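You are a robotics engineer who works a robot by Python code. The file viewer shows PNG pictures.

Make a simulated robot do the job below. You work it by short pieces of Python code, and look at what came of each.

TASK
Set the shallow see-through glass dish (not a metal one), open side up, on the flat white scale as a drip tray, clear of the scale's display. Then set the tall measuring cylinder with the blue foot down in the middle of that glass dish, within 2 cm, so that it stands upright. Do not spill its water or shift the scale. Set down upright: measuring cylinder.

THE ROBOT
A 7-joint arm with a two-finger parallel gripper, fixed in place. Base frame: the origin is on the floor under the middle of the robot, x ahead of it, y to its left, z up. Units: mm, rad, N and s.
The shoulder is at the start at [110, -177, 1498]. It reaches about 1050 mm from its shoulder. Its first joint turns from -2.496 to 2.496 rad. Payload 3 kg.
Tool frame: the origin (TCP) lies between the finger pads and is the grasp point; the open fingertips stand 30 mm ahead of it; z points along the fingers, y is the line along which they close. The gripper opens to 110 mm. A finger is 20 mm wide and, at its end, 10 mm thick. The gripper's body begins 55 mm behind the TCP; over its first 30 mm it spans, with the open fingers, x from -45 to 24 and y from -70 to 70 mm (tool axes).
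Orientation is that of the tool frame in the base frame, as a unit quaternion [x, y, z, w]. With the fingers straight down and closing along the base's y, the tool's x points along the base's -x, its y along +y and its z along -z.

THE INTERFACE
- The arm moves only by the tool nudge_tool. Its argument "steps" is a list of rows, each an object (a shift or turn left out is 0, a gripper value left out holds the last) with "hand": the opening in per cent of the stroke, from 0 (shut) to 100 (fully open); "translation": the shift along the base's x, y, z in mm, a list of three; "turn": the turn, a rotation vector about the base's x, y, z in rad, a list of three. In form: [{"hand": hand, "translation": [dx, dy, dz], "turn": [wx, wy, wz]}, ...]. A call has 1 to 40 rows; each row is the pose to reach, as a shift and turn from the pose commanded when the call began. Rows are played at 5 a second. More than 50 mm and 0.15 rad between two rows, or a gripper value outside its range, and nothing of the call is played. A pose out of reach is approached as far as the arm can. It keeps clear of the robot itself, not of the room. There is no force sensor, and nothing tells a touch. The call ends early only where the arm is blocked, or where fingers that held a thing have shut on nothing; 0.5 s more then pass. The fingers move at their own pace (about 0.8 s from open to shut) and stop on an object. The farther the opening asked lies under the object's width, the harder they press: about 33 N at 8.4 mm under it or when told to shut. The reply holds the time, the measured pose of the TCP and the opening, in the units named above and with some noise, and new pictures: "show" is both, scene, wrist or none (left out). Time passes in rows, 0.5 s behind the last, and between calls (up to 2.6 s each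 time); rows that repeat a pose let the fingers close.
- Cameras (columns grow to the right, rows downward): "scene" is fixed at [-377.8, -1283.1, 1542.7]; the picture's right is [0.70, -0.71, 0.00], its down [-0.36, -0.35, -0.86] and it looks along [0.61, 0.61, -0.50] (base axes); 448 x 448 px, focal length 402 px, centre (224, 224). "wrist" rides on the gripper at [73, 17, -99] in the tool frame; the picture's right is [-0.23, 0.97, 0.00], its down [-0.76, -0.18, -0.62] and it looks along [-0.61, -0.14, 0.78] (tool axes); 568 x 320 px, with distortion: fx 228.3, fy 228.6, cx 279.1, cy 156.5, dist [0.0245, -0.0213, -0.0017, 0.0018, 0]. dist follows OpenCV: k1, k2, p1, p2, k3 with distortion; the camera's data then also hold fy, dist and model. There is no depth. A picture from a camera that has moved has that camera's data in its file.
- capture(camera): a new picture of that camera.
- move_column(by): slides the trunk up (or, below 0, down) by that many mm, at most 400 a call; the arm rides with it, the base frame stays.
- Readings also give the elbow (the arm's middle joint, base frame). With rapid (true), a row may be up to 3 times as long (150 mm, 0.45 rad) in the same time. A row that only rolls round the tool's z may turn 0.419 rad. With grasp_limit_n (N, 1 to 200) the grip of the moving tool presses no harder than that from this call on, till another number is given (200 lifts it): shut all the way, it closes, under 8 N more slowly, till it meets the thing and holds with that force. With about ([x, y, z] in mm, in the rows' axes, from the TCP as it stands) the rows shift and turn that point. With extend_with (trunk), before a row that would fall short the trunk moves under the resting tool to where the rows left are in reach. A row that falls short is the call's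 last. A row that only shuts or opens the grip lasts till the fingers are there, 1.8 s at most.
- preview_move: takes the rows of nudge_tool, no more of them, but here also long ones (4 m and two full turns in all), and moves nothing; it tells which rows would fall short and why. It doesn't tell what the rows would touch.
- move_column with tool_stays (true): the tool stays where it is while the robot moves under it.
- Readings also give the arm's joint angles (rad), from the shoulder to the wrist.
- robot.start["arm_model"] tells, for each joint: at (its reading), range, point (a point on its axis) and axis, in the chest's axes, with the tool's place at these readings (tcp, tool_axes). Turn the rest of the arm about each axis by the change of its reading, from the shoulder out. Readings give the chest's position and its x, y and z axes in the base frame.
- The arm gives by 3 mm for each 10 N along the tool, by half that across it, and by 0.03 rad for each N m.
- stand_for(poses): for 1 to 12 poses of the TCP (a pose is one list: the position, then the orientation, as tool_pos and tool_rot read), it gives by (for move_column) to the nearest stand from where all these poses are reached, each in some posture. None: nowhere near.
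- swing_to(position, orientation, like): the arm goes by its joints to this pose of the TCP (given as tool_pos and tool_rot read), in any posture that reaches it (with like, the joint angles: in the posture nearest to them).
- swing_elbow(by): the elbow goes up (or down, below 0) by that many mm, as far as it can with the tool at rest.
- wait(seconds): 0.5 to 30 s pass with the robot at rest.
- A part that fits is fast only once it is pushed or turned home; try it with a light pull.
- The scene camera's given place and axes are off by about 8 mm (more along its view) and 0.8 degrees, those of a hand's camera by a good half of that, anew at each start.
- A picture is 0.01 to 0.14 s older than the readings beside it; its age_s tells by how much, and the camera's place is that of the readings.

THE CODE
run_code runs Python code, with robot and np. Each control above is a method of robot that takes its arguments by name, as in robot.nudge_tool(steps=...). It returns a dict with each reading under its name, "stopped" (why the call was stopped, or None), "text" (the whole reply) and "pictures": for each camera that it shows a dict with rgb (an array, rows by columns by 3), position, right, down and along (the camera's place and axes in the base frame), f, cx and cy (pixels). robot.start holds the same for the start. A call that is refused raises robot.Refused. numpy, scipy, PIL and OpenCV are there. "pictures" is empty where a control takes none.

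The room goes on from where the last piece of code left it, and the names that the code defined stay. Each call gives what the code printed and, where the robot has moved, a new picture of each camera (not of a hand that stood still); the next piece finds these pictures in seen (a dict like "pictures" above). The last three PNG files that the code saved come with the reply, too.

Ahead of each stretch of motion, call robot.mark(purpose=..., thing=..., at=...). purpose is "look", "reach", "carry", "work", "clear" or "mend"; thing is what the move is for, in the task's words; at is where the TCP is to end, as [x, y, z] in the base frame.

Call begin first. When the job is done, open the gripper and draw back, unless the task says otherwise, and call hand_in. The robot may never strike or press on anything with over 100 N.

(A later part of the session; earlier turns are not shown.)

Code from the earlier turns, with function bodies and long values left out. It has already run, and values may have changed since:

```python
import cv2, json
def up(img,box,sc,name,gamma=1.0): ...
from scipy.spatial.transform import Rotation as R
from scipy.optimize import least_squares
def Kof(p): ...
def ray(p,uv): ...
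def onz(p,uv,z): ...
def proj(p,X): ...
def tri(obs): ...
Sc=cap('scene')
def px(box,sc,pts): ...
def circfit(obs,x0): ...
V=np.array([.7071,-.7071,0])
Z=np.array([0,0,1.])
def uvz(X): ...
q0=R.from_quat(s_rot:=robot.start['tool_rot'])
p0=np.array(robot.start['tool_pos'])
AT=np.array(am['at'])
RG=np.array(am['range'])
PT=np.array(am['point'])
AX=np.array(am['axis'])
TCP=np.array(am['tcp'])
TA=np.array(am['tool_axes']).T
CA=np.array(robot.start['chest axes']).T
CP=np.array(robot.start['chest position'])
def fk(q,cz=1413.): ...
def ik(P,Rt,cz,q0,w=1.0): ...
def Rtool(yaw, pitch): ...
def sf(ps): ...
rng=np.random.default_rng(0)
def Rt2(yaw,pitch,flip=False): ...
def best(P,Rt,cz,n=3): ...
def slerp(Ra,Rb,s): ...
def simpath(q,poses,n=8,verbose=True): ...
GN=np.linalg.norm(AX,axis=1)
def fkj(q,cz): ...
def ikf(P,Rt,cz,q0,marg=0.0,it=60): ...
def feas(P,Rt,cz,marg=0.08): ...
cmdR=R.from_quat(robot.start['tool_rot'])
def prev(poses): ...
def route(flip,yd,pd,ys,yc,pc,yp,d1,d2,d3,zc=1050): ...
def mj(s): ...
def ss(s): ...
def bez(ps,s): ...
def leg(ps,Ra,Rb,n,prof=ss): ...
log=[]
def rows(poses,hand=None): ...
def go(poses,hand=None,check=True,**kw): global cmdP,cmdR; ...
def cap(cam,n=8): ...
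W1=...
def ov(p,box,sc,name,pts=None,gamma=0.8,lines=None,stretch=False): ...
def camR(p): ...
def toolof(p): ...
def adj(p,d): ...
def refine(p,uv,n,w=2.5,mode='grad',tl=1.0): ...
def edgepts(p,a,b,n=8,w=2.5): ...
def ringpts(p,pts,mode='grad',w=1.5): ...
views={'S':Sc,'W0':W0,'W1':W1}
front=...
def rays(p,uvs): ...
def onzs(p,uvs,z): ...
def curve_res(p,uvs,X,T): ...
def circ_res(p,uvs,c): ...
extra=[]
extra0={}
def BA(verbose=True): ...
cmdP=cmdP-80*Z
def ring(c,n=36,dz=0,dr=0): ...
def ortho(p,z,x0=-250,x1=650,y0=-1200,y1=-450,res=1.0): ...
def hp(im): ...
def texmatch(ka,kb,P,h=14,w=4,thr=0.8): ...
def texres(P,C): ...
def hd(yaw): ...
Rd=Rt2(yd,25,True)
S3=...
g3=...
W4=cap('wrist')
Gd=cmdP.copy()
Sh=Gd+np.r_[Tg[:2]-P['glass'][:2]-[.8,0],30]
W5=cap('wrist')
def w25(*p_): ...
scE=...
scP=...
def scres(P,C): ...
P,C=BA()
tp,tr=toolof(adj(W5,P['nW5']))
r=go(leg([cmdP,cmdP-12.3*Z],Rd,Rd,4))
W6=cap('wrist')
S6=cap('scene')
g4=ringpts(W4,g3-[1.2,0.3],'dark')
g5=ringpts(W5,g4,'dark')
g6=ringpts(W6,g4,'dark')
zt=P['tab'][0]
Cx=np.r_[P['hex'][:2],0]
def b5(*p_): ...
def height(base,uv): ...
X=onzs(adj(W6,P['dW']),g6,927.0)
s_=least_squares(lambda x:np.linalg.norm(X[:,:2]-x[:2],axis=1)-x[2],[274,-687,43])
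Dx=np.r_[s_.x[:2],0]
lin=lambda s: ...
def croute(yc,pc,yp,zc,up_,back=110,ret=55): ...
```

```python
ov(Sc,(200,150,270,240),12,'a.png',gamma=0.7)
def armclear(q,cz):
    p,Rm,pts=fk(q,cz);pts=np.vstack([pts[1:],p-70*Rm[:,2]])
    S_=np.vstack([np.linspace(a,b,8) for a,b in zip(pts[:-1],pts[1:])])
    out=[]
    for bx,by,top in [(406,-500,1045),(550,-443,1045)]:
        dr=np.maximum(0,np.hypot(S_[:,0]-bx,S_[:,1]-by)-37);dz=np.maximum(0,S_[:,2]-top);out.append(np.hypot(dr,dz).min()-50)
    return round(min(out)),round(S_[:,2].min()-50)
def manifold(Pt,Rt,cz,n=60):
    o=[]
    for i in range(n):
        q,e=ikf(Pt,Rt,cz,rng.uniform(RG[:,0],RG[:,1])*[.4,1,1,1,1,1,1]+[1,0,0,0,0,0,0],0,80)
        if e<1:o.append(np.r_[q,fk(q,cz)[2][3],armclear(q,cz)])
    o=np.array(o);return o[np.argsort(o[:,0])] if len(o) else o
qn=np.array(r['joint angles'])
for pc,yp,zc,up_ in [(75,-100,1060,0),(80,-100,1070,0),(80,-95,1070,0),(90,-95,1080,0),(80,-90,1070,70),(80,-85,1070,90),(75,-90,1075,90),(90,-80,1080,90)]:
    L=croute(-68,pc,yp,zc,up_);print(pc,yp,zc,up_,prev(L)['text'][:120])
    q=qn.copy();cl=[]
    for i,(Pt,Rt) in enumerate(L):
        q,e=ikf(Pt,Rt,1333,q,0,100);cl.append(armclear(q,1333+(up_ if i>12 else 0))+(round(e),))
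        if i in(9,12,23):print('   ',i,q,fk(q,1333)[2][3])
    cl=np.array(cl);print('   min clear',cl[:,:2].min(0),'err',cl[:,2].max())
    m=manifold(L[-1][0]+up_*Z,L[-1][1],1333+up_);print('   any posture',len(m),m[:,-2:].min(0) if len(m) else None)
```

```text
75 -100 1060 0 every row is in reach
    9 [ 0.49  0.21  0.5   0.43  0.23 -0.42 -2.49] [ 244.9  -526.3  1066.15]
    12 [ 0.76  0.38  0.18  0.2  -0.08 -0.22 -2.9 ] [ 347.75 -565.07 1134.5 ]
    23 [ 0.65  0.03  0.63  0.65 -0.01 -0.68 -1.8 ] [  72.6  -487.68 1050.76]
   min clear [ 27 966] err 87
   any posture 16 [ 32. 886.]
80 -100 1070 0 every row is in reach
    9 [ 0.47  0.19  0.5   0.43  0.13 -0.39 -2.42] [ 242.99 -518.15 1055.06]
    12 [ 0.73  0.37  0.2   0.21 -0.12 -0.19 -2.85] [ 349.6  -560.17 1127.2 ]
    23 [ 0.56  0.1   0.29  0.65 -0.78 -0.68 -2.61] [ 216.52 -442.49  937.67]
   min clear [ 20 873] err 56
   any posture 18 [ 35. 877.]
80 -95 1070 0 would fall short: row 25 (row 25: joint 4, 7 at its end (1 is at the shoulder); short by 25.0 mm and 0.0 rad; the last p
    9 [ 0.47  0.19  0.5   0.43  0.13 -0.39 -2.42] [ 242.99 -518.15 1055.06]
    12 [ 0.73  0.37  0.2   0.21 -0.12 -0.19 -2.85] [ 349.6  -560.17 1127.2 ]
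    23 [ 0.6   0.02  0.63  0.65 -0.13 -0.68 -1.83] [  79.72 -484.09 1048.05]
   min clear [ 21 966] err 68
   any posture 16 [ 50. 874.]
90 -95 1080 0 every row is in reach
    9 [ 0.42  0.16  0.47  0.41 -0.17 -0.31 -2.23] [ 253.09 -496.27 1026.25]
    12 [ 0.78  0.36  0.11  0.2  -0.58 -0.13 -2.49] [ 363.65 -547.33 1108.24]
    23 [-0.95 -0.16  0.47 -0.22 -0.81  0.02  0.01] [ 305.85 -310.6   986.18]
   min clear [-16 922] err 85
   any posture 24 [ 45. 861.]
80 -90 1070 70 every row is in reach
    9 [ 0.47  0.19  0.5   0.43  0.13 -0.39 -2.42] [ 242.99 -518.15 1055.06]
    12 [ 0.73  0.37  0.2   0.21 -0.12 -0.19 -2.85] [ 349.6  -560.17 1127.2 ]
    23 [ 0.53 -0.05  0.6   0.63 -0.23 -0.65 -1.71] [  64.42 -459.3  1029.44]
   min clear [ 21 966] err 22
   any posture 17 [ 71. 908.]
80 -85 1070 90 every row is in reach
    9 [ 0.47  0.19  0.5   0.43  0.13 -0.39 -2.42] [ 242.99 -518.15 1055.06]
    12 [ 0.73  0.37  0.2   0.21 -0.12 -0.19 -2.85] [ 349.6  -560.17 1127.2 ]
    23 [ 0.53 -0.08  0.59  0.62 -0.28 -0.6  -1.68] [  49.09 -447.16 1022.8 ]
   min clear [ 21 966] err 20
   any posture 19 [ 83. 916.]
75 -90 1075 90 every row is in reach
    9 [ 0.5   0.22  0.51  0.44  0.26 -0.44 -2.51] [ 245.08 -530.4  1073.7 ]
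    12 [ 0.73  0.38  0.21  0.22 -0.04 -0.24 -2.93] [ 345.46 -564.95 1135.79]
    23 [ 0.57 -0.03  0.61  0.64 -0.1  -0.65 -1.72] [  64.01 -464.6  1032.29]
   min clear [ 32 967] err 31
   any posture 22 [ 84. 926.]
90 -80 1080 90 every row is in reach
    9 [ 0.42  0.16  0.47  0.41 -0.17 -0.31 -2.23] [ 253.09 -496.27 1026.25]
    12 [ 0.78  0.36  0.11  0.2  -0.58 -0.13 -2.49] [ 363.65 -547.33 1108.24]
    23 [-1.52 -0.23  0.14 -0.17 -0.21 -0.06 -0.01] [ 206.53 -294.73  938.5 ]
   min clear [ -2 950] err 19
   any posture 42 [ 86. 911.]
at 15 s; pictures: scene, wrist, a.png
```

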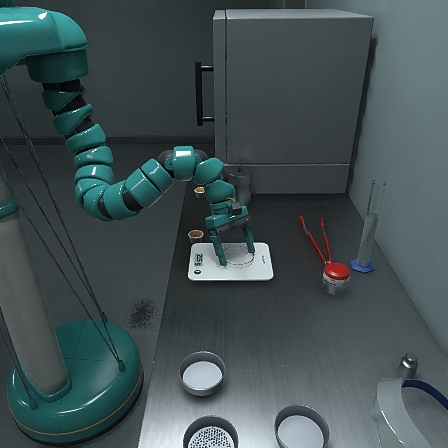

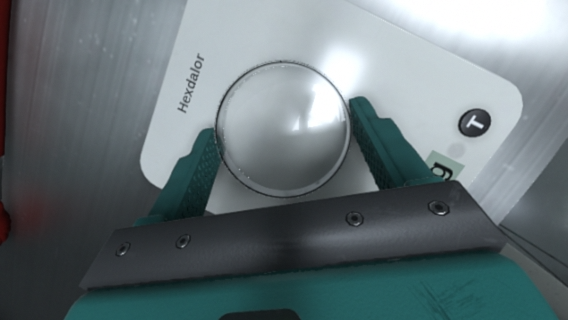

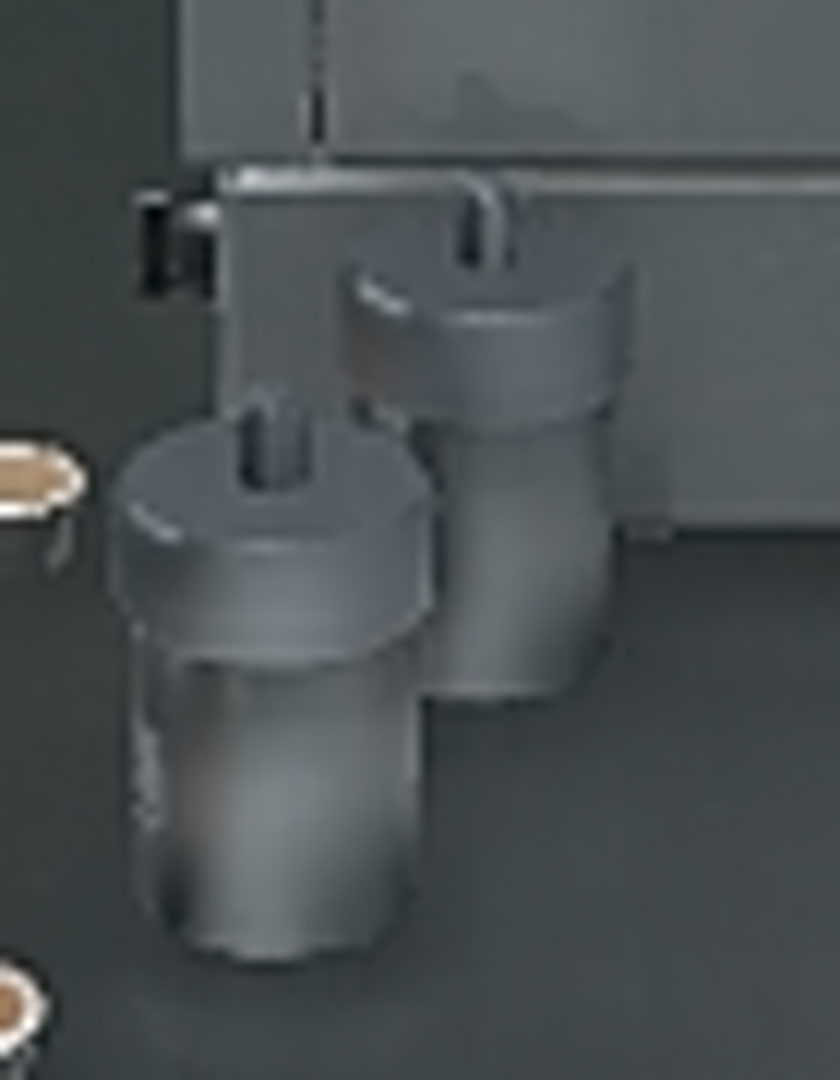

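```python
LO=RG[:,0].copy();HI=RG[:,1].copy();LO[5]=-0.69;HI[5]=0.69
def ikw(Pt,Rt,cz,q0,Wt,it=30,lam=30,rep=0.0):
    Rt=Rt.as_matrix();q=np.clip(q0,LO,HI)
    if rep:
        x=(q-(LO+HI)/2)/((HI-LO)/2);q=np.clip(q-rep*x**5/((HI-LO)/2)/Wt**2,LO,HI)
    for k in range(it):
        p,Rm,J=fkj(q,cz);e=np.r_[Pt-p,300*cv2.Rodrigues(Rt@Rm.T)[0].ravel()];n=np.linalg.norm(e)
        if n<0.2:break
        J=J/Wt;free=np.ones(7,bool)
        for _ in range(4):
            Jf=J*free;d=Jf.T@np.linalg.solve(Jf@Jf.T+(lam+10*n)*np.eye(6),e)/Wt
            bad=free&(((q<=LO+1e-9)&(d<0))|((q>=HI-1e-9)&(d>0)))
            if not bad.any():break
            free&=~bad
        q=np.clip(q+d,LO,HI)
    return q,n
qa=np.array([0.813,0.358,0.377,0.164,0.218,-0.473,-2.848]);print(fk(qa,1332.7)[0],fk(qn,1332.7)[0])
R95=Rt2(-95,25,True);dz=np.array([1,7,6.])
for nm,Wt in [('unit',np.ones(7)),('gain',GN),('sqrt',GN**.5)]:
  for rep in [0,0.003,0.01,0.03]:
    q=AT.copy()
    for Pt,Rt in leg([p0,[-50,-900,1100],[190,-880,1080]],q0,R95,36): q,e=ikw(Pt+dz,Rt,1413,q,Wt,rep=rep)
    q1=q.copy();q=qa.copy()
    for Pt,Rt in leg([Gd,Gd+62*Z,Sh+28*Z,Sh],Rd,Rd,28): q,e=ikw(Pt+dz,Rt,1333,q,Wt,rep=rep)
    print(nm,rep,q1,q,round(e))
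print('real',log[0]['joint angles'],log[-2]['joint angles'])
```

```text
[ 237.18 -884.7   909.88] [ 194.37 -711.43  900.19]
unit 0 [ 1.17  0.56  0.15 -0.08 -0.14 -0.3  -2.9 ] [ 0.27  0.6   0.62 -0.21 -0.71 -0.15 -2.39] 0
unit 0.003 [ 1.19  0.56  0.14 -0.09 -0.14 -0.3  -2.88] [ 0.27  0.6   0.62 -0.21 -0.72 -0.15 -2.39] 0
unit 0.01 [ 1.23  0.56  0.1  -0.09 -0.15 -0.3  -2.86] [ 0.27  0.6   0.62 -0.21 -0.72 -0.15 -2.38] 0
unit 0.03 [ 1.29  0.56  0.05 -0.09 -0.15 -0.3  -2.81] [ 0.28  0.6   0.61 -0.22 -0.73 -0.15 -2.36] 0
gain 0 [ 0.68  0.36  0.58  0.2   0.47 -0.56 -3.  ] [ 0.27  0.6   0.63 -0.21 -0.71 -0.15 -2.4 ] 0
gain 0.003 [ 0.68  0.36  0.58  0.2   0.47 -0.56 -3.  ] [ 0.27  0.6   0.62 -0.21 -0.71 -0.15 -2.4 ] 0
gain 0.01 [ 0.68  0.36  0.58  0.2   0.47 -0.56 -3.  ] [ 0.27  0.6   0.62 -0.21 -0.71 -0.15 -2.39] 0
gain 0.03 [ 0.68  0.36  0.58  0.2   0.47 -0.56 -3.  ] [ 0.28  0.6   0.62 -0.22 -0.72 -0.15 -2.38] 0
sqrt 0 [ 1.03  0.55  0.26 -0.07 -0.1  -0.32 -3.  ] [ 0.27  0.6   0.62 -0.21 -0.71 -0.15 -2.4 ] 0
sqrt 0.003 [ 1.03  0.55  0.26 -0.07 -0.1  -0.32 -3.  ] [ 0.27  0.6   0.62 -0.21 -0.71 -0.15 -2.39] 0
sqrt 0.01 [ 1.03  0.55  0.26 -0.07 -0.1  -0.32 -3.  ] [ 0.27  0.6   0.62 -0.21 -0.72 -0.15 -2.38] 0
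sqrt 0.03 [ 1.03  0.55  0.26 -0.07 -0.1  -0.32 -3.  ] [ 0.28  0.6   0.62 -0.22 -0.73 -0.15 -2.36] 0
real [0.878, 0.326, 0.452, 0.26, 0.429, -0.572, -2.892] [0.995, 0.148, 0.543, 0.541, 0.944, -0.686, -2.03]
at 15 s; pictures: none, as the robot has not moved
```

```python
AX0=AX.copy()
for nm,A_ in [('gain',AX0),('unit',AX0/GN[:,None])]:
    AX=A_
    for r_ in [log[0],log[3],log[-1]]:
        p,Rm,pts=fk(np.array(r_['joint angles']),r_['chest position'][2])
        print(nm,p-r_['tool_pos'],np.degrees((R.from_matrix(Rm)*R.from_quat(r_['tool_rot']).inv()).as_rotvec()),pts[3]-r_['elbow'])
AX=AX0
print(GN,[k for k in log[-1]])
p,Rm,pts=fk(qn,1332.7)
ov(adj(S6,P['dS']),(0,0,300,300),4,'a.png',np.vstack([pts,log[-1]['elbow']]))
ov(adj(S3,P['dS']),(0,0,330,330),4,'b.png',np.vstack([fk(qa,1332.7)[2],log[3]['elbow']]))
```

```text
gain [ -7.62 -10.68 -37.69] [-0.05 -0.11 -0.05] [ -2.46 -25.97 -19.87]
gain [  1.48   8.4  -21.52] [-0.01 -0.05 -0.05] [  8.33 -22.07   6.61]
gain [-80.83 -33.73 -49.21] [-0.3  -0.13  0.08] [-79.91 -37.28 -49.66]
unit [33.29 21.24 64.43] [ 17.59 -19.21  -6.31] [ 13.32 -46.16 102.37]
unit [ 13.64  41.36 116.08] [ 16.43 -12.16  -6.35] [  1.33 -35.38 124.32]
unit [ -55.79 -168.37  128.89] [ 23.34 -42.64 -38.49] [  -2.11 -131.6   106.91]
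[1. 3. 2. 4. 1. 3. 1.] ['stopped', 'text', 'time_s', 'tool_pos', 'tool_rot', 'grip_width', 'joint angles', 'elbow', "joints allow a turn about the tool's z of", 'trunk travel left (down, up)', 'chest position', 'chest axes', 'pictures']
at 15 s; pictures: a.png, b.png
```

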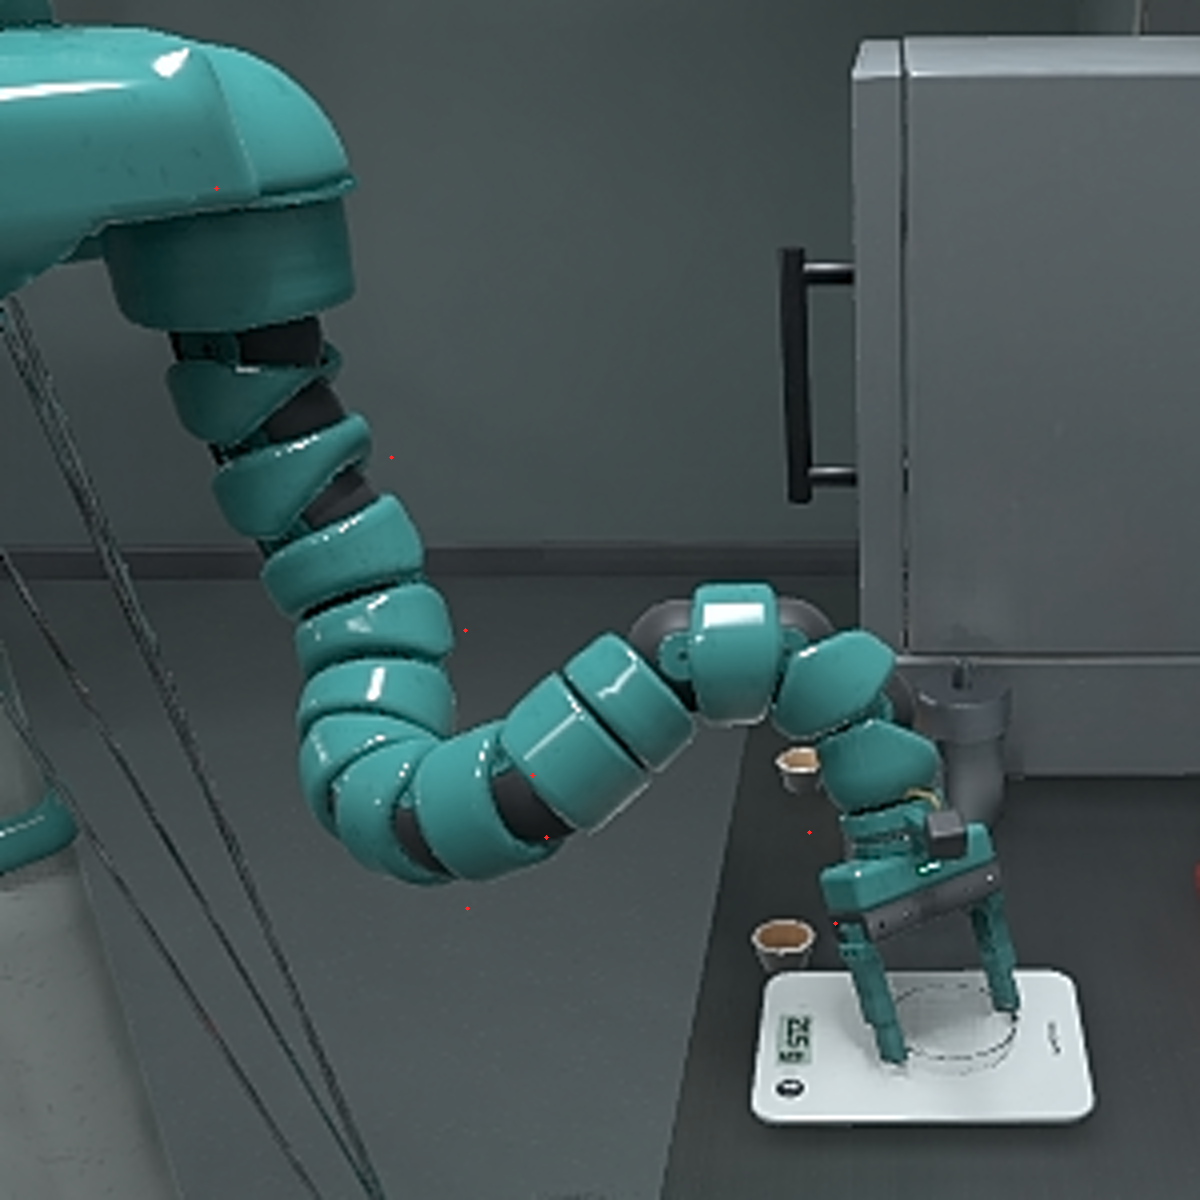

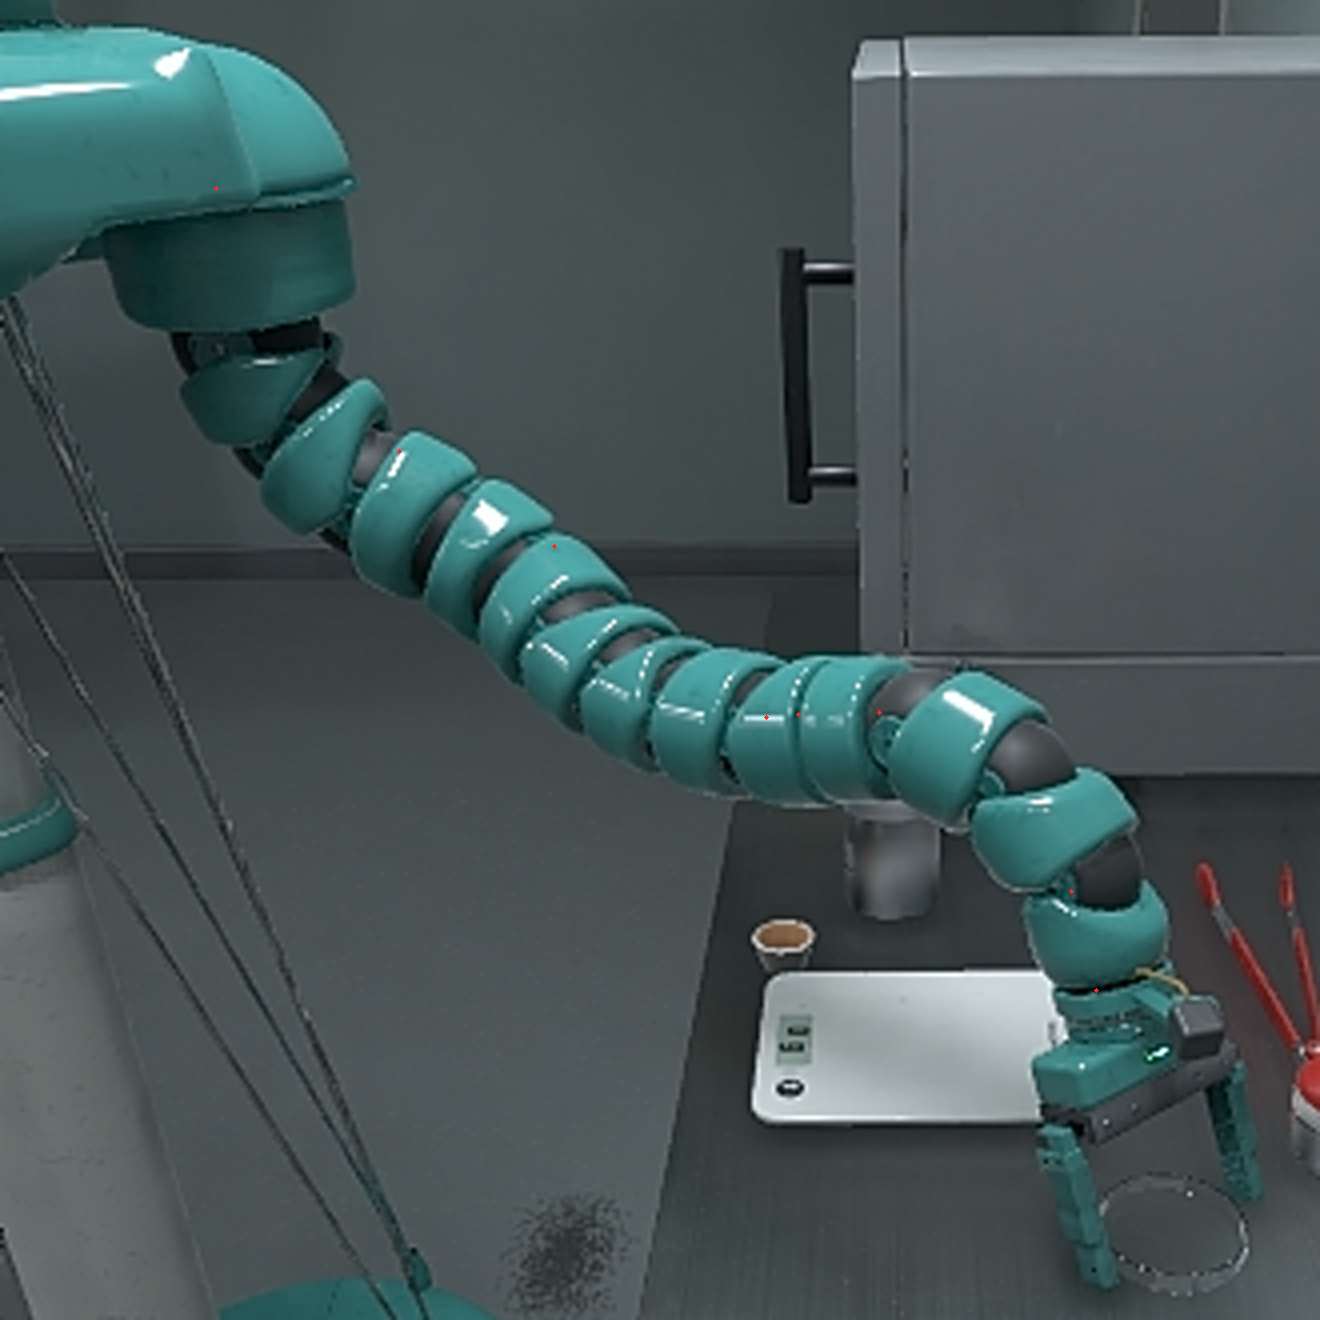

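```python
JI=[0,1,1,1,2,2,3,3,3,3,4,5,5,5,6]
JA=np.array([[0,0,-1],[0,-1,0],[-1,0,0],[0,-1,0],[0,0,-1],[0,-1,0],[0,0,-1]],float)
def lens(x): return [x[0],x[1],x[1],x[2],x[3],x[4],x[5],x[5],x[5],x[6],x[7],x[8],x[8],x[9],x[10]]
def chain(q,x):
    Ls=lens(x);Rm=np.eye(3);p=PT[0].copy();pts=[];axs=[];Rs=[cv2.Rodrigues(JA[j]*q[j])[0] for j in range(7)]
    for j,l in zip(JI,Ls):
        pts.append(p);axs.append(Rm@JA[j]);Rm=Rm@Rs[j];p=p-l*Rm[:,2]
    return p,Rm,np.array(pts),np.array(axs)
def fitf(x):
    p,Rm,pts,_=chain(AT,x);o=[((pts[[3,5,9,10,13,14]]-PT[0])-(PT[1:]-PT[0])@CA.T).ravel(),p-PT[0]-CA@(TCP-PT[0])]
    for r_ in [robot.start]+log:
        p,Rm,pts,_=chain(np.array(r_['joint angles']),x);c=np.array(r_['chest position']);A_=np.array(r_['chest axes']).T
        o+=[.3*(A_@p+c-r_['tool_pos']),.2*(A_@pts[9]+c-r_['elbow'])]
    return np.r_[np.concatenate(o),0.05*(x[1:10]-65)]
s_=least_squares(fitf,[70]+[65]*9+[135]);XL=s_.x;print(XL,np.abs(s_.fun).max())
RT=chain(AT,XL)[1].T@CA@TA
def fk(q,cz=1413.):
    p,Rm,pts,_=chain(q,XL);c=np.array([CP[0],CP[1],cz]);return CA@p+c,CA@Rm@RT,pts@CA.T+c
SM=np.eye(7)[JI]
def fkj(q,cz):
    p,Rm,pts,axs=chain(q,XL);c=np.array([CP[0],CP[1],cz])
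    return CA@p+c,CA@Rm@RT,np.vstack([CA@np.cross(axs,p-pts).T,300*CA@axs.T])@SM
for r_ in log: print(fk(np.array(r_['joint angles']),r_['chest position'][2])[0]-r_['tool_pos'])
dz=np.array([0,3,3.])
for nm,Wt in [('unit',np.ones(7)),('gain',GN),('sqrt',GN**.5)]:
  for rep in [0,0.01,0.03]:
    q=AT.copy()
    for Pt,Rt in leg([p0,[-50,-900,1100],[190,-880,1080]],q0,R95,36): q,e=ikw(Pt+dz,Rt,1413,q,Wt,rep=rep)
    q1=q.copy();q=qa.copy()
    for Pt,Rt in leg([Gd,Gd+62*Z,Sh+28*Z,Sh],Rd,Rd,28): q,e=ikw(Pt+dz,Rt,1333,q,Wt,rep=rep)
    print(nm,rep,q1,q,round(e))
print('real',log[0]['joint angles'],log[-2]['joint angles'])
```

```text
[ 84.75  65.2   64.29  65.79  64.24  65.71  64.23  59.84  65.19  60.45 135.75] 1.6814164588304947
[0.61 3.38 1.06]
[-0.84  3.28 -2.73]
[0.76 1.68 1.61]
[ 1.67  3.58 -1.59]
[ 1.34  3.23 -2.89]
[3.62 2.32 1.33]
unit 0 [ 1.09  0.33  0.29  0.3   0.27 -0.6  -2.89] [ 1.    0.15  0.54  0.54  0.94 -0.69 -2.05] 0
unit 0.01 [ 1.08  0.33  0.31  0.3   0.28 -0.6  -2.89] [ 1.    0.15  0.54  0.54  0.93 -0.69 -2.05] 0
unit 0.03 [ 1.06  0.33  0.32  0.3   0.3  -0.6  -2.89] [ 1.    0.15  0.54  0.54  0.93 -0.69 -2.05] 0
gain 0 [ 0.72  0.35  0.53  0.2   0.43 -0.54 -2.97] [ 0.94  0.15  0.63  0.52  1.06 -0.65 -2.  ] 0
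gain 0.01 [ 0.73  0.35  0.53  0.2   0.43 -0.54 -2.97] [ 0.94  0.15  0.62  0.52  1.06 -0.66 -2.  ] 0
gain 0.03 [ 0.74  0.35  0.52  0.21  0.43 -0.54 -2.97] [ 0.95  0.15  0.61  0.53  1.03 -0.66 -2.01] 0
sqrt 0 [ 0.95  0.33  0.4   0.27  0.37 -0.58 -2.9 ] [ 1.    0.15  0.54  0.54  0.93 -0.69 -2.05] 0
sqrt 0.01 [ 0.95  0.33  0.4   0.27  0.37 -0.58 -2.9 ] [ 1.    0.15  0.54  0.54  0.93 -0.69 -2.05] 0
sqrt 0.03 [ 0.94  0.33  0.41  0.27  0.38 -0.58 -2.9 ] [ 1.    0.15  0.54  0.54  0.93 -0.69 -2.05] 0
real [0.878, 0.326, 0.452, 0.26, 0.429, -0.572, -2.892] [0.995, 0.148, 0.543, 0.541, 0.944, -0.686, -2.03]
at 15 s; pictures: none, as the robot has not moved
```

```python
def armclear(q,cz):
    p,Rm,pts=fk(q,cz);pts=np.vstack([pts[1:],p-70*Rm[:,2]])
    S_=np.vstack([np.linspace(a,b,3) for a,b in zip(pts[:-1],pts[1:])]);out=[]
    for bx,by,top,rr in [(406,-500,1020,38),(406,-500,1042,10),(550,-443,1042,38)]:
        dr=np.maximum(0,np.hypot(S_[:,0]-bx,S_[:,1]-by)-rr);dz_=np.maximum(0,S_[:,2]-top);out.append(np.hypot(dr,dz_).min()-52)
    bench=np.hypot(np.maximum(0,499-S_@V),np.maximum(0,S_[:,2]-925)).min()-52
    return round(min(out)),round(bench)
def marg(q): return (np.minimum(q-RG[:,0],RG[:,1]-q)*GN)
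def sim(L,q,cz,czs=None,show=(),P0=None,R0=None,Wt=GN**.7):
    q=q.copy();cl=[];Pp,Rp=(cmdP,cmdR) if P0 is None else (P0,R0);mx=0
    for i,(Pt,Rt) in enumerate(L):
        qo=q.copy()
        for s_ in (.25,.5,.75,1):q,e=ikw(Pp+(Pt-Pp)*s_+dz,slerp(Rp,Rt,s_),cz,q,Wt,rep=0.01)
        Pp,Rp=Pt,Rt;c=cz+(czs[i] if czs is not None else 0)
        cl.append(armclear(q,c)+(e,np.abs((q-qo)*GN).max(),marg(q).min()))
        if i in show:print('    ',i,q,fk(q,c)[2][9].round(),np.round(cl[-1],2))
    cl=np.array(cl);print('     min clear',cl[:,:2].min(0),'err',cl[:,2].max().round(1),'maxstep',cl[:,3].max().round(2),cl[:,3].argmax());return q
for yc,pc,yp,zc,up_ in [(-70,75,-100,1075,0),(-70,75,-110,1075,0),(-72,70,-110,1080,0),(-72,70,-105,1080,90),(-70,75,-100,1075,90),(-72,65,-105,1085,90),(-72,75,-100,1075,130)]:
    L=croute(yc,pc,yp,zc,up_,ret=70);print(yc,pc,yp,zc,up_,prev(L)['text'][:120])
    sim(L,qn,1333,[0]*13+[up_]*12,(9,12,22,23,24))
```

```text
-70 75 -100 1075 0 would fall short: row 25 (row 25: joint 4, 7 at its end (1 is at the shoulder); short by 24.0 mm and 0.0 rad; the last p
     9 [ 0.49  0.19  0.53  0.36  0.26 -0.31 -2.48] [ 239. -486. 1085.] [75.   98.    0.    0.2   0.19]
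     12 [ 0.54  0.35  0.35  0.15  0.07 -0.15 -2.89] [ 335. -524. 1114.] [ 45.   119.     0.01   0.3    0.12]
     22 [ 0.86  0.08  0.2   0.64 -0.58 -0.61 -2.63] [ 218. -388. 1016.] [110.    64.     0.06   0.06   0.01]
     23 [ 0.85  0.05  0.19  0.63 -0.61 -0.57 -2.54] [ 205. -369.  992.] [86.   62.    0.1   0.11  0.08]
     24 [ 0.63  0.07 -0.3   0.65 -1.38 -0.39 -3.  ] [ 339. -238. 1024.] [80.   83.    8.79  0.99  0.  ]
     min clear [45. 55.] err 8.8 maxstep 0.99 24
-70 75 -110 1075 0 every row is in reach
     9 [ 0.49  0.19  0.53  0.36  0.26 -0.31 -2.48] [ 239. -486. 1085.] [75.   98.    0.    0.2   0.19]
     12 [ 0.54  0.35  0.35  0.15  0.07 -0.15 -2.89] [ 335. -524. 1114.] [ 45.   119.     0.01   0.3    0.12]
     22 [ 0.75  0.09  0.36  0.61 -0.51 -0.69 -2.37] [ 214. -413. 1041.] [99.   77.    0.07  0.7  -0.03]
     23 [ 0.73  0.07  0.35  0.6  -0.55 -0.66 -2.28] [ 203. -399. 1016.] [69.   65.    0.11  0.09  0.05]
     24 [ 0.55  0.06  0.25  0.62 -0.9  -0.69 -2.48] [ 255. -352. 1004.] [70.   53.    0.    0.35 -0.03]
     min clear [45. 53.] err 15.9 maxstep 0.7 22
-72 70 -110 1080 0 every row is in reach
     9 [ 0.47  0.22  0.53  0.35  0.3  -0.37 -2.55] [ 259. -492. 1106.] [ 84.   110.     0.     0.18   0.2 ]
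     12 [ 0.54  0.37  0.34  0.15  0.04 -0.19 -2.88] [ 345. -527. 1133.] [ 55.   130.     0.01   0.3    0.12]
     22 [ 0.95  0.12  0.63  0.65  0.27 -0.69 -1.9 ] [ 129. -448. 1120.] [117.   163.    38.38   0.06  -0.03]
     23 [ 0.86  0.09  0.63  0.63  0.19 -0.69 -1.85] [ 138. -438. 1098.] [ 83.   140.    24.3    0.09  -0.03]
     24 [ 0.57  0.09  0.17  0.63 -0.99 -0.69 -2.65] [ 288. -349. 1018.] [88.   53.    0.    1.18 -0.03]
     min clear [54. 53.] err 38.4 maxstep 1.18 24
-72 70 -105 1080 90 every row is in reach
     9 [ 0.47  0.22  0.53  0.35  0.3  -0.37 -2.55] [ 259. -492. 1106.] [ 84.   110.     0.     0.18   0.2 ]
     12 [ 0.54  0.37  0.34  0.15  0.04 -0.19 -2.88] [ 345. -527. 1133.] [ 55.   130.     0.01   0.3    0.12]
     22 [ 0.86  0.05  0.6   0.63  0.13 -0.67 -1.84] [ 129. -421. 1160.] [128.   190.     0.14   0.05   0.02]
     23 [ 0.78  0.02  0.61  0.6   0.06 -0.64 -1.77] [ 127. -411. 1138.] [ 94.   150.     0.     0.12   0.04]
     24 [ 0.66 -0.    0.35  0.64 -0.53 -0.69 -2.18] [ 182. -352. 1080.] [ 94.   145.     0.     0.58  -0.03]
     min clear [54. 55.] err 0.2 maxstep 0.58 24
-70 75 -100 1075 90 every row is in reach
     9 [ 0.49  0.19  0.53  0.36  0.26 -0.31 -2.48] [ 239. -486. 1085.] [75.   98.    0.    0.2   0.19]
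     12 [ 0.54  0.35  0.35  0.15  0.07 -0.15 -2.89] [ 335. -524. 1114.] [ 45.   119.     0.01   0.3    0.12]
     22 [ 0.89  0.02  0.6   0.63  0.02 -0.62 -1.84] [ 110. -406. 1142.] [117.   179.     0.13   0.06   0.05]
     23 [ 0.79 -0.01  0.6   0.59 -0.06 -0.59 -1.76] [ 108. -397. 1122.] [ 86.   139.     0.     0.14   0.05]
     24 [ 0.72 -0.04  0.39  0.65 -0.49 -0.64 -2.08] [ 142. -341. 1071.] [ 86.   157.     0.04   0.43   0.  ]
     min clear [45. 55.] err 0.2 maxstep 0.43 24
-72 65 -105 1085 90 every row is in reach
     9 [ 0.48  0.25  0.52  0.35  0.35 -0.41 -2.66] [ 272. -500. 1128.] [ 92.   125.     0.16   0.16   0.22]
     12 [ 0.56  0.39  0.33  0.15  0.06 -0.23 -2.94] [ 350. -534. 1151.] [ 69.   141.     0.01   0.3    0.06]
     22 [ 0.92  0.08  0.63  0.64  0.34 -0.69 -1.81] [ 125. -434. 1187.] [144.   200.     0.36   0.09  -0.03]
     23 [ 0.84  0.05  0.63  0.61  0.25 -0.66 -1.76] [ 124. -423. 1161.] [111.   161.     0.     0.11   0.  ]
     24 [ 0.68  0.03  0.24  0.64 -0.65 -0.69 -2.4 ] [ 215. -345. 1078.] [112.   133.     0.02   0.9   -0.03]
     min clear [65. 56.] err 0.4 maxstep 0.9 24
-72 75 -100 1075 130 every row is in reach
     9 [ 0.45  0.19  0.54  0.35  0.21 -0.32 -2.44] [ 249. -483. 1086.] [68.   98.    0.    0.19  0.19]
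     12 [ 0.52  0.36  0.35  0.14 -0.03 -0.15 -2.79] [ 342. -521. 1117.] [ 42.   119.     0.01   0.31   0.21]
     22 [ 0.79 -0.01  0.6   0.59 -0.06 -0.59 -1.77] [ 108. -397. 1162.] [117.   179.     0.12   0.05   0.05]
     23 [ 0.68 -0.04  0.59  0.56 -0.14 -0.57 -1.69] [ 107. -389. 1142.] [ 86.   139.     0.     0.15   0.08]
     24 [ 0.71 -0.06  0.59  0.63 -0.18 -0.65 -1.71] [ 112. -364. 1144.] [ 86.   157.     0.     0.31   0.05]
     min clear [42. 55.] err 0.2 maxstep 0.33 17
at 15 s; pictures: scene, wrist
```

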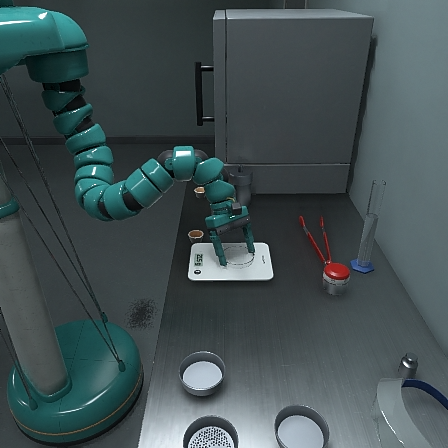

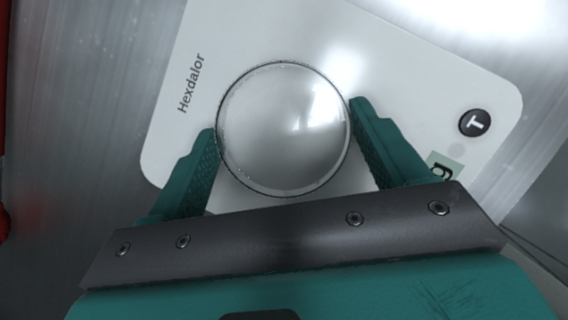

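```python
def croute2(yc,pc,yp,zc,u1,u2,back=120,ret=80):
    Rc=Rt2(yc,pc,True);Rp=Rt2(yp,pc,True);z3=Rc.as_matrix()[:,2];z4=Rp.as_matrix()[:,2]
    G=Cx+(zc-u1)*Z;Pre=G-back*z3;Pp=Dx+(zc+20-u1-u2)*Z
    return leg([cmdP,cmdP+max(0,60-u1)*Z+[10,-20,0],Pre-50*z3,Pre],cmdR,Rc,10,lin)+leg([Pre,G],Rc,Rc,3,lin)+leg([G,G+max(0,100-1.4*u2)*Z,Pp+70*Z,Pp+35*Z],Rc,Rp,10,lin)+[(Pp,Rp),(Pp-ret*z4,Rp)]
for a in [(-68,70,-105,1075,90,0),(-68,70,-105,1075,70,80),(-70,70,-105,1075,60,80),(-70,72,-105,1075,50,90),(-72,70,-105,1075,0,130)]:
    L=croute2(*a);print(a,prev(L)['text'][:120])
    sim(L,qn,1333,[a[4]]*13+[a[4]+a[5]]*12,(9,12,22,23,24))
```

```text
(-68, 70, -105, 1075, 90, 0) every row is in reach
     9 [ 0.5   0.16  0.5   0.34  0.29 -0.29 -2.51] [ 228. -478. 1142.] [118.   163.     0.     0.18   0.25]
     12 [ 0.64  0.36  0.27  0.09  0.11 -0.09 -3.  ] [ 335. -530. 1181.] [102.   125.     0.03   0.38   0.  ]
     22 [ 0.84  0.04  0.61  0.62  0.11 -0.67 -1.82] [ 128. -418. 1154.] [119.   180.     0.14   0.07   0.05]
     23 [ 0.76  0.02  0.6   0.59  0.05 -0.64 -1.76] [ 126. -410. 1136.] [ 90.   145.     0.     0.11   0.05]
     24 [ 0.63 -0.01  0.33  0.64 -0.6  -0.69 -2.21] [ 188. -342. 1073.] [ 90.   141.     0.19   0.65  -0.03]
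     min clear [ 90. 125.] err 0.2 maxstep 0.65 24
(-68, 70, -105, 1075, 70, 80) every row is in reach
     9 [ 0.51  0.17  0.51  0.35  0.32 -0.3  -2.53] [ 228. -482. 1133.] [114.   152.     0.19   0.17   0.24]
     12 [ 0.63  0.36  0.29  0.11  0.13 -0.12 -3.  ] [ 333. -530. 1166.] [ 90.   125.     0.02   0.35   0.  ]
     22 [ 0.71 -0.    0.6   0.57  0.01 -0.62 -1.72] [ 125. -405. 1183.] [119.   180.     0.11   0.07   0.05]
     23 [ 0.62 -0.02  0.59  0.54 -0.05 -0.6  -1.65] [ 126. -398. 1165.] [ 90.   145.     0.     0.13   0.08]
     24 [ 0.6  -0.04  0.48  0.62 -0.31 -0.69 -1.83] [ 147. -358. 1142.] [ 90.   172.     0.     0.31  -0.03]
     min clear [ 84. 106.] err 0.2 maxstep 0.45 17
(-70, 70, -105, 1075, 60, 80) every row is in reach
     9 [ 0.48  0.17  0.52  0.35  0.28 -0.32 -2.49] [ 237. -481. 1129.] [106.   146.     0.2    0.17   0.22]
     12 [ 0.58  0.36  0.31  0.11  0.04 -0.13 -2.9 ] [ 340. -527. 1163.] [ 84.   125.     0.02   0.37   0.1 ]
     22 [ 0.73  0.    0.6   0.58  0.03 -0.63 -1.73] [ 126. -407. 1178.] [119.   180.     0.11   0.07   0.05]
     23 [ 0.64 -0.02  0.59  0.55 -0.04 -0.61 -1.67] [ 126. -400. 1160.] [ 90.   145.     0.     0.13   0.07]
     24 [ 0.61 -0.03  0.45  0.62 -0.37 -0.69 -1.9 ] [ 153. -354. 1129.] [ 90.   172.     0.     0.33  -0.03]
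     min clear [77. 97.] err 0.2 maxstep 0.45 17
(-70, 72, -105, 1075, 50, 90) every row is in reach
     9 [ 0.48  0.17  0.52  0.36  0.25 -0.31 -2.45] [ 234. -479. 1118.] [ 98.   136.     0.     0.18   0.21]
     12 [ 0.57  0.36  0.32  0.11  0.04 -0.12 -2.88] [ 339. -525. 1152.] [ 74.   123.     0.02   0.36   0.12]
     22 [ 0.7  -0.    0.6   0.57 -0.03 -0.63 -1.72] [ 126. -404. 1173.] [114.   178.     0.11   0.07   0.05]
     23 [ 0.61 -0.03  0.59  0.54 -0.09 -0.6  -1.66] [ 126. -397. 1155.] [ 85.   143.     0.     0.13   0.08]
     24 [ 0.59 -0.04  0.48  0.62 -0.35 -0.69 -1.84] [ 148. -356. 1131.] [ 85.   167.     0.15   0.29  -0.03]
     min clear [69. 89.] err 0.2 maxstep 0.44 17
(-72, 70, -105, 1075, 0, 130) every row is in reach
     9 [ 0.49  0.2   0.54  0.37  0.31 -0.38 -2.52] [ 251. -489. 1104.] [ 87.   109.     0.18   0.16   0.18]
     12 [ 0.54  0.37  0.34  0.14  0.03 -0.19 -2.87] [ 345. -527. 1130.] [ 53.   125.     0.01   0.33   0.13]
     22 [ 0.75  0.01  0.6   0.59  0.04 -0.64 -1.76] [ 126. -409. 1173.] [119.   180.     0.11   0.06   0.05]
     23 [ 0.67 -0.01  0.59  0.56 -0.03 -0.61 -1.7 ] [ 126. -401. 1154.] [ 90.   145.     0.     0.12   0.07]
     24 [ 0.62 -0.03  0.42  0.63 -0.42 -0.69 -1.97] [ 159. -351. 1116.] [ 90.   172.     0.     0.39  -0.03]
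     min clear [53. 53.] err 0.2 maxstep 0.39 24
at 15 s; pictures: scene, wrist
```

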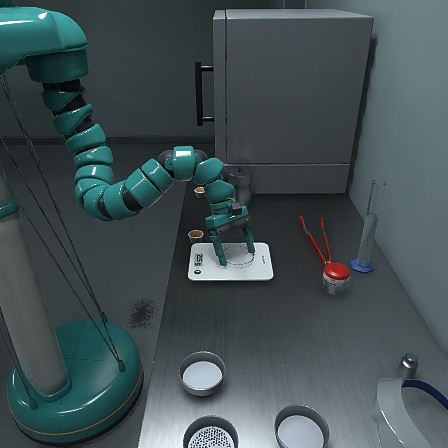

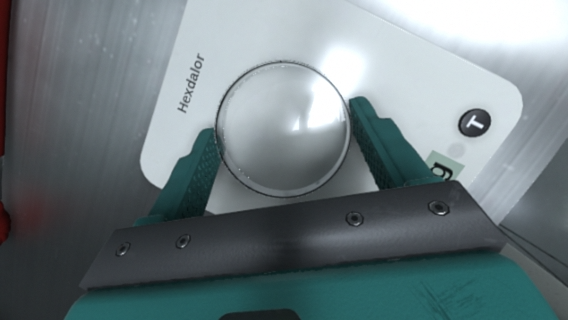

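```python
robot.mark(purpose='clear',thing='glass dish',at=(cmdP+70*Z).round().tolist())
r=go([(cmdP,cmdR)],100,check=False)
W7=cap('wrist')
if r['grip_width']>105:
    r=robot.move_column(by=70);print(r['text']);cmdP=cmdP+70*Z;log.append(r)
    W8=cap('wrist');S8=cap('scene');print(toolof(W8)[0],cmdP)
    ov(adj(W8,P['dW']),(120,0,470,230),4,'a.png',ring(np.r_[Dx[:2],927,43]),gamma=1)
    ov(adj(S8,P['dS']),(180,205,290,295),11,'b.png',ring(np.r_[Dx[:2],927,43]))
```

```text
time_s: 16.0
tool_pos: [274.8, -677.6, 949.4]
tool_rot: [-0.64, 0.737, -0.142, -0.164]
grip_width: 109.9
joint angles: [0.977, 0.14, 0.55, 0.536, 0.93, -0.674, -2.032]
elbow: [108.3, -473.7, 1096.8]
joints allow a turn about the tool's z of: [5.061, -0.873]
trunk travel left (down, up): [-725.0, 165.0]
chest position: [-0.4, -3.0, 1333.9]
chest axes: [[1.0, 0.0, -0.0003], [0.0, 1.0, 0.0024], [0.0003, -0.0024, 1.0]]
cmd [ 276.4  -680.58  946.09] err [-1.6   2.98  3.31] [-0.05  0.04 -0.07]
time_s: 17.5
tool_pos: [276.3, -676.6, 1017.1]
tool_rot: [-0.64, 0.737, -0.142, -0.165]
grip_width: 110.0
joint angles: [0.97, 0.14, 0.557, 0.534, 0.939, -0.672, -2.026]
elbow: [107.6, -477.2, 1168.3]
trunk travel left (down, up): [-795.0, 95.0]
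chest position: [0.5, -4.6, 1401.4]
chest axes: [[1.0, 0.0, -0.0004], [0.0, 1.0, 0.0028], [0.0004, -0.0028, 1.0]]
[ 275.65 -678.68 1016.09] [ 276.4  -680.58 1016.09]
at 18 s; pictures: scene, wrist, a.png, b.png
```

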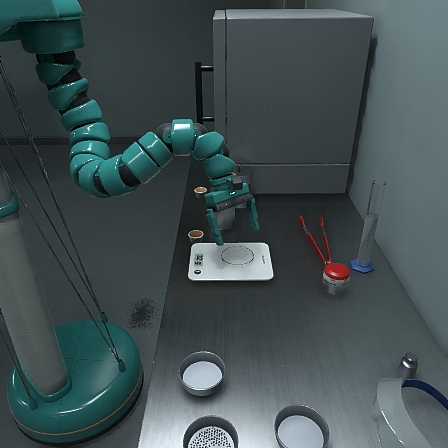

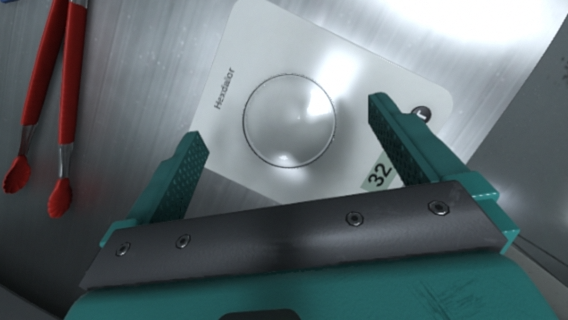

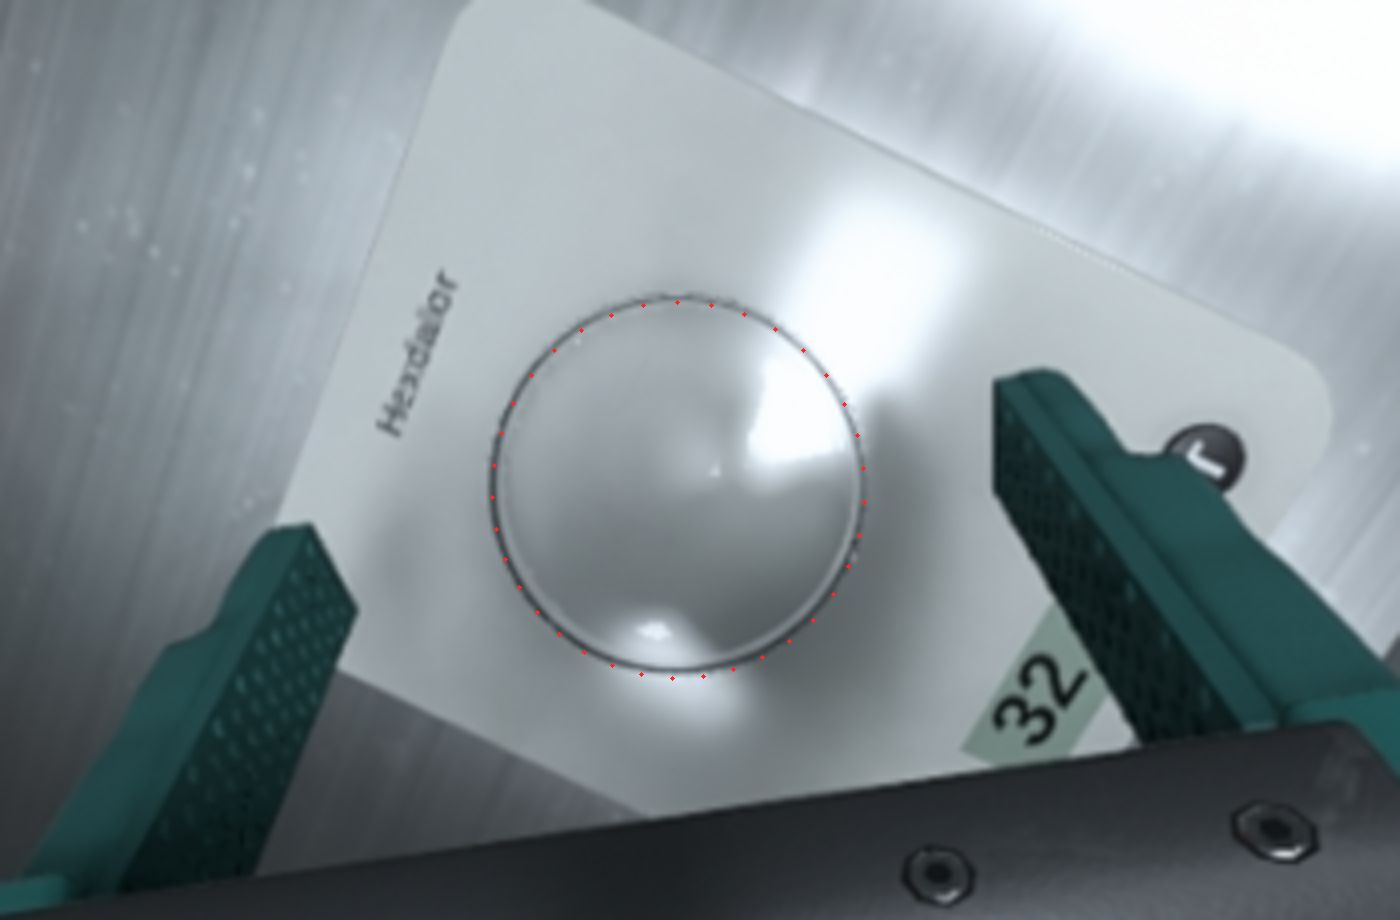

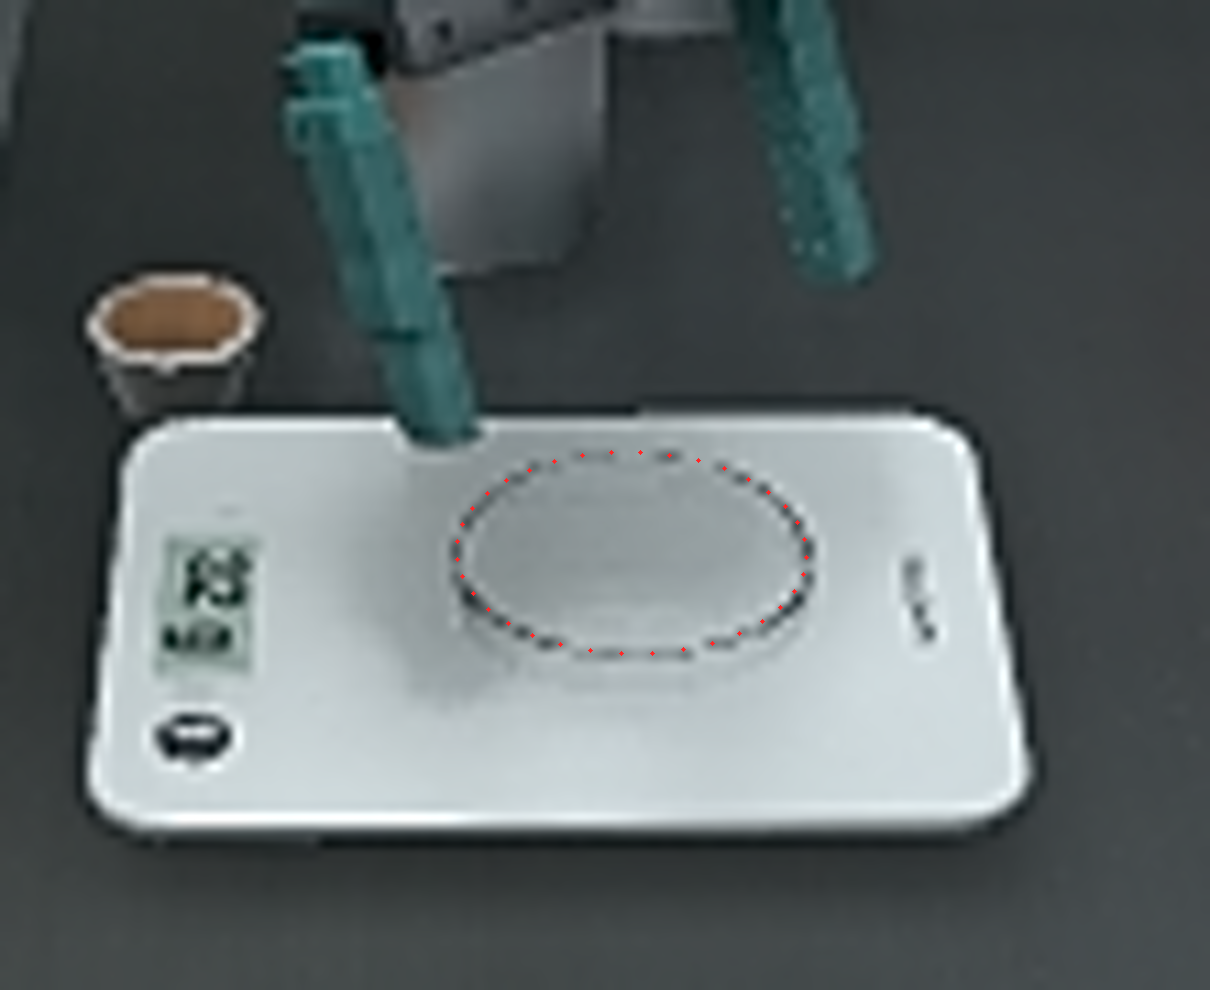

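```python
off=np.array([-1.2,1.8,1.5])
yc,pc,yp,zc=-70,70,-105,1075
Rc=Rt2(yc,pc,True);Rp=Rt2(yp,pc,True);z3=Rc.as_matrix()[:,2];z4=Rp.as_matrix()[:,2]
G=Cx+zc*Z-off;Pre=G-120*z3
L=leg([cmdP,cmdP+[25,-35,35],Pre-55*z3,Pre],cmdR,Rc,13)
sim(L+leg([Pre,G],Rc,Rc,6),np.array(r['joint angles']),1402,None,(12,18))
robot.mark(purpose='reach',thing='measuring cylinder',at=G.round().tolist())
r=go(L,np.linspace(100,70,len(L)))
W9=cap('wrist');S9=cap('scene');print(toolof(W9)[0])
def cylpts(c,z0,r_=15): return np.vstack([ring(np.r_[c[:2],z0+h,r_],16) for h in [10,157,250]]+[np.c_[c[0]+32.4*np.cos(1.78+np.arange(6)*np.pi/3),c[1]+32.4*np.sin(1.78+np.arange(6)*np.pi/3),np.full(6,z0+4.3)]])
ov(adj(W9,P['dW']),(170,0,400,230),5,'a.png',cylpts(Cx,zt))
```

```text
12 [ 0.48  0.17  0.51  0.34  0.26 -0.31 -2.49] [ 239. -480. 1132.] [106.   150.     0.01   0.03   0.24]
     18 [ 0.61  0.37  0.29  0.09 -0.   -0.11 -2.88] [ 342. -529. 1171.] [ 90.   123.     0.14   0.09   0.12]
     min clear [ 80. 107.] err 0.2 maxstep 0.25 16
time_s: 20.9
tool_pos: [468.0, -827.4, 1117.8]
tool_rot: [0.671, -0.469, 0.47, 0.331]
grip_width: 76.0
joint angles: [0.45, 0.168, 0.525, 0.34, 0.271, -0.307, -2.463]
elbow: [237.0, -478.0, 1134.5]
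joints allow a turn about the tool's z of: [6.109, -0.524]
trunk travel left (down, up): [-795.0, 95.0]
chest position: [1.5, -4.0, 1403.1]
chest axes: [[1.0, 0.0001, -0.0009], [-0.0001, 1.0, 0.0029], [0.0009, -0.0029, 1.0]]
cmd [ 467.97 -830.09 1114.54] err [0.03 2.69 3.26] [-0.21  0.13 -0.04]
[ 467.85 -828.26 1116.28]
at 21 s; pictures: scene, wrist, a.png
```

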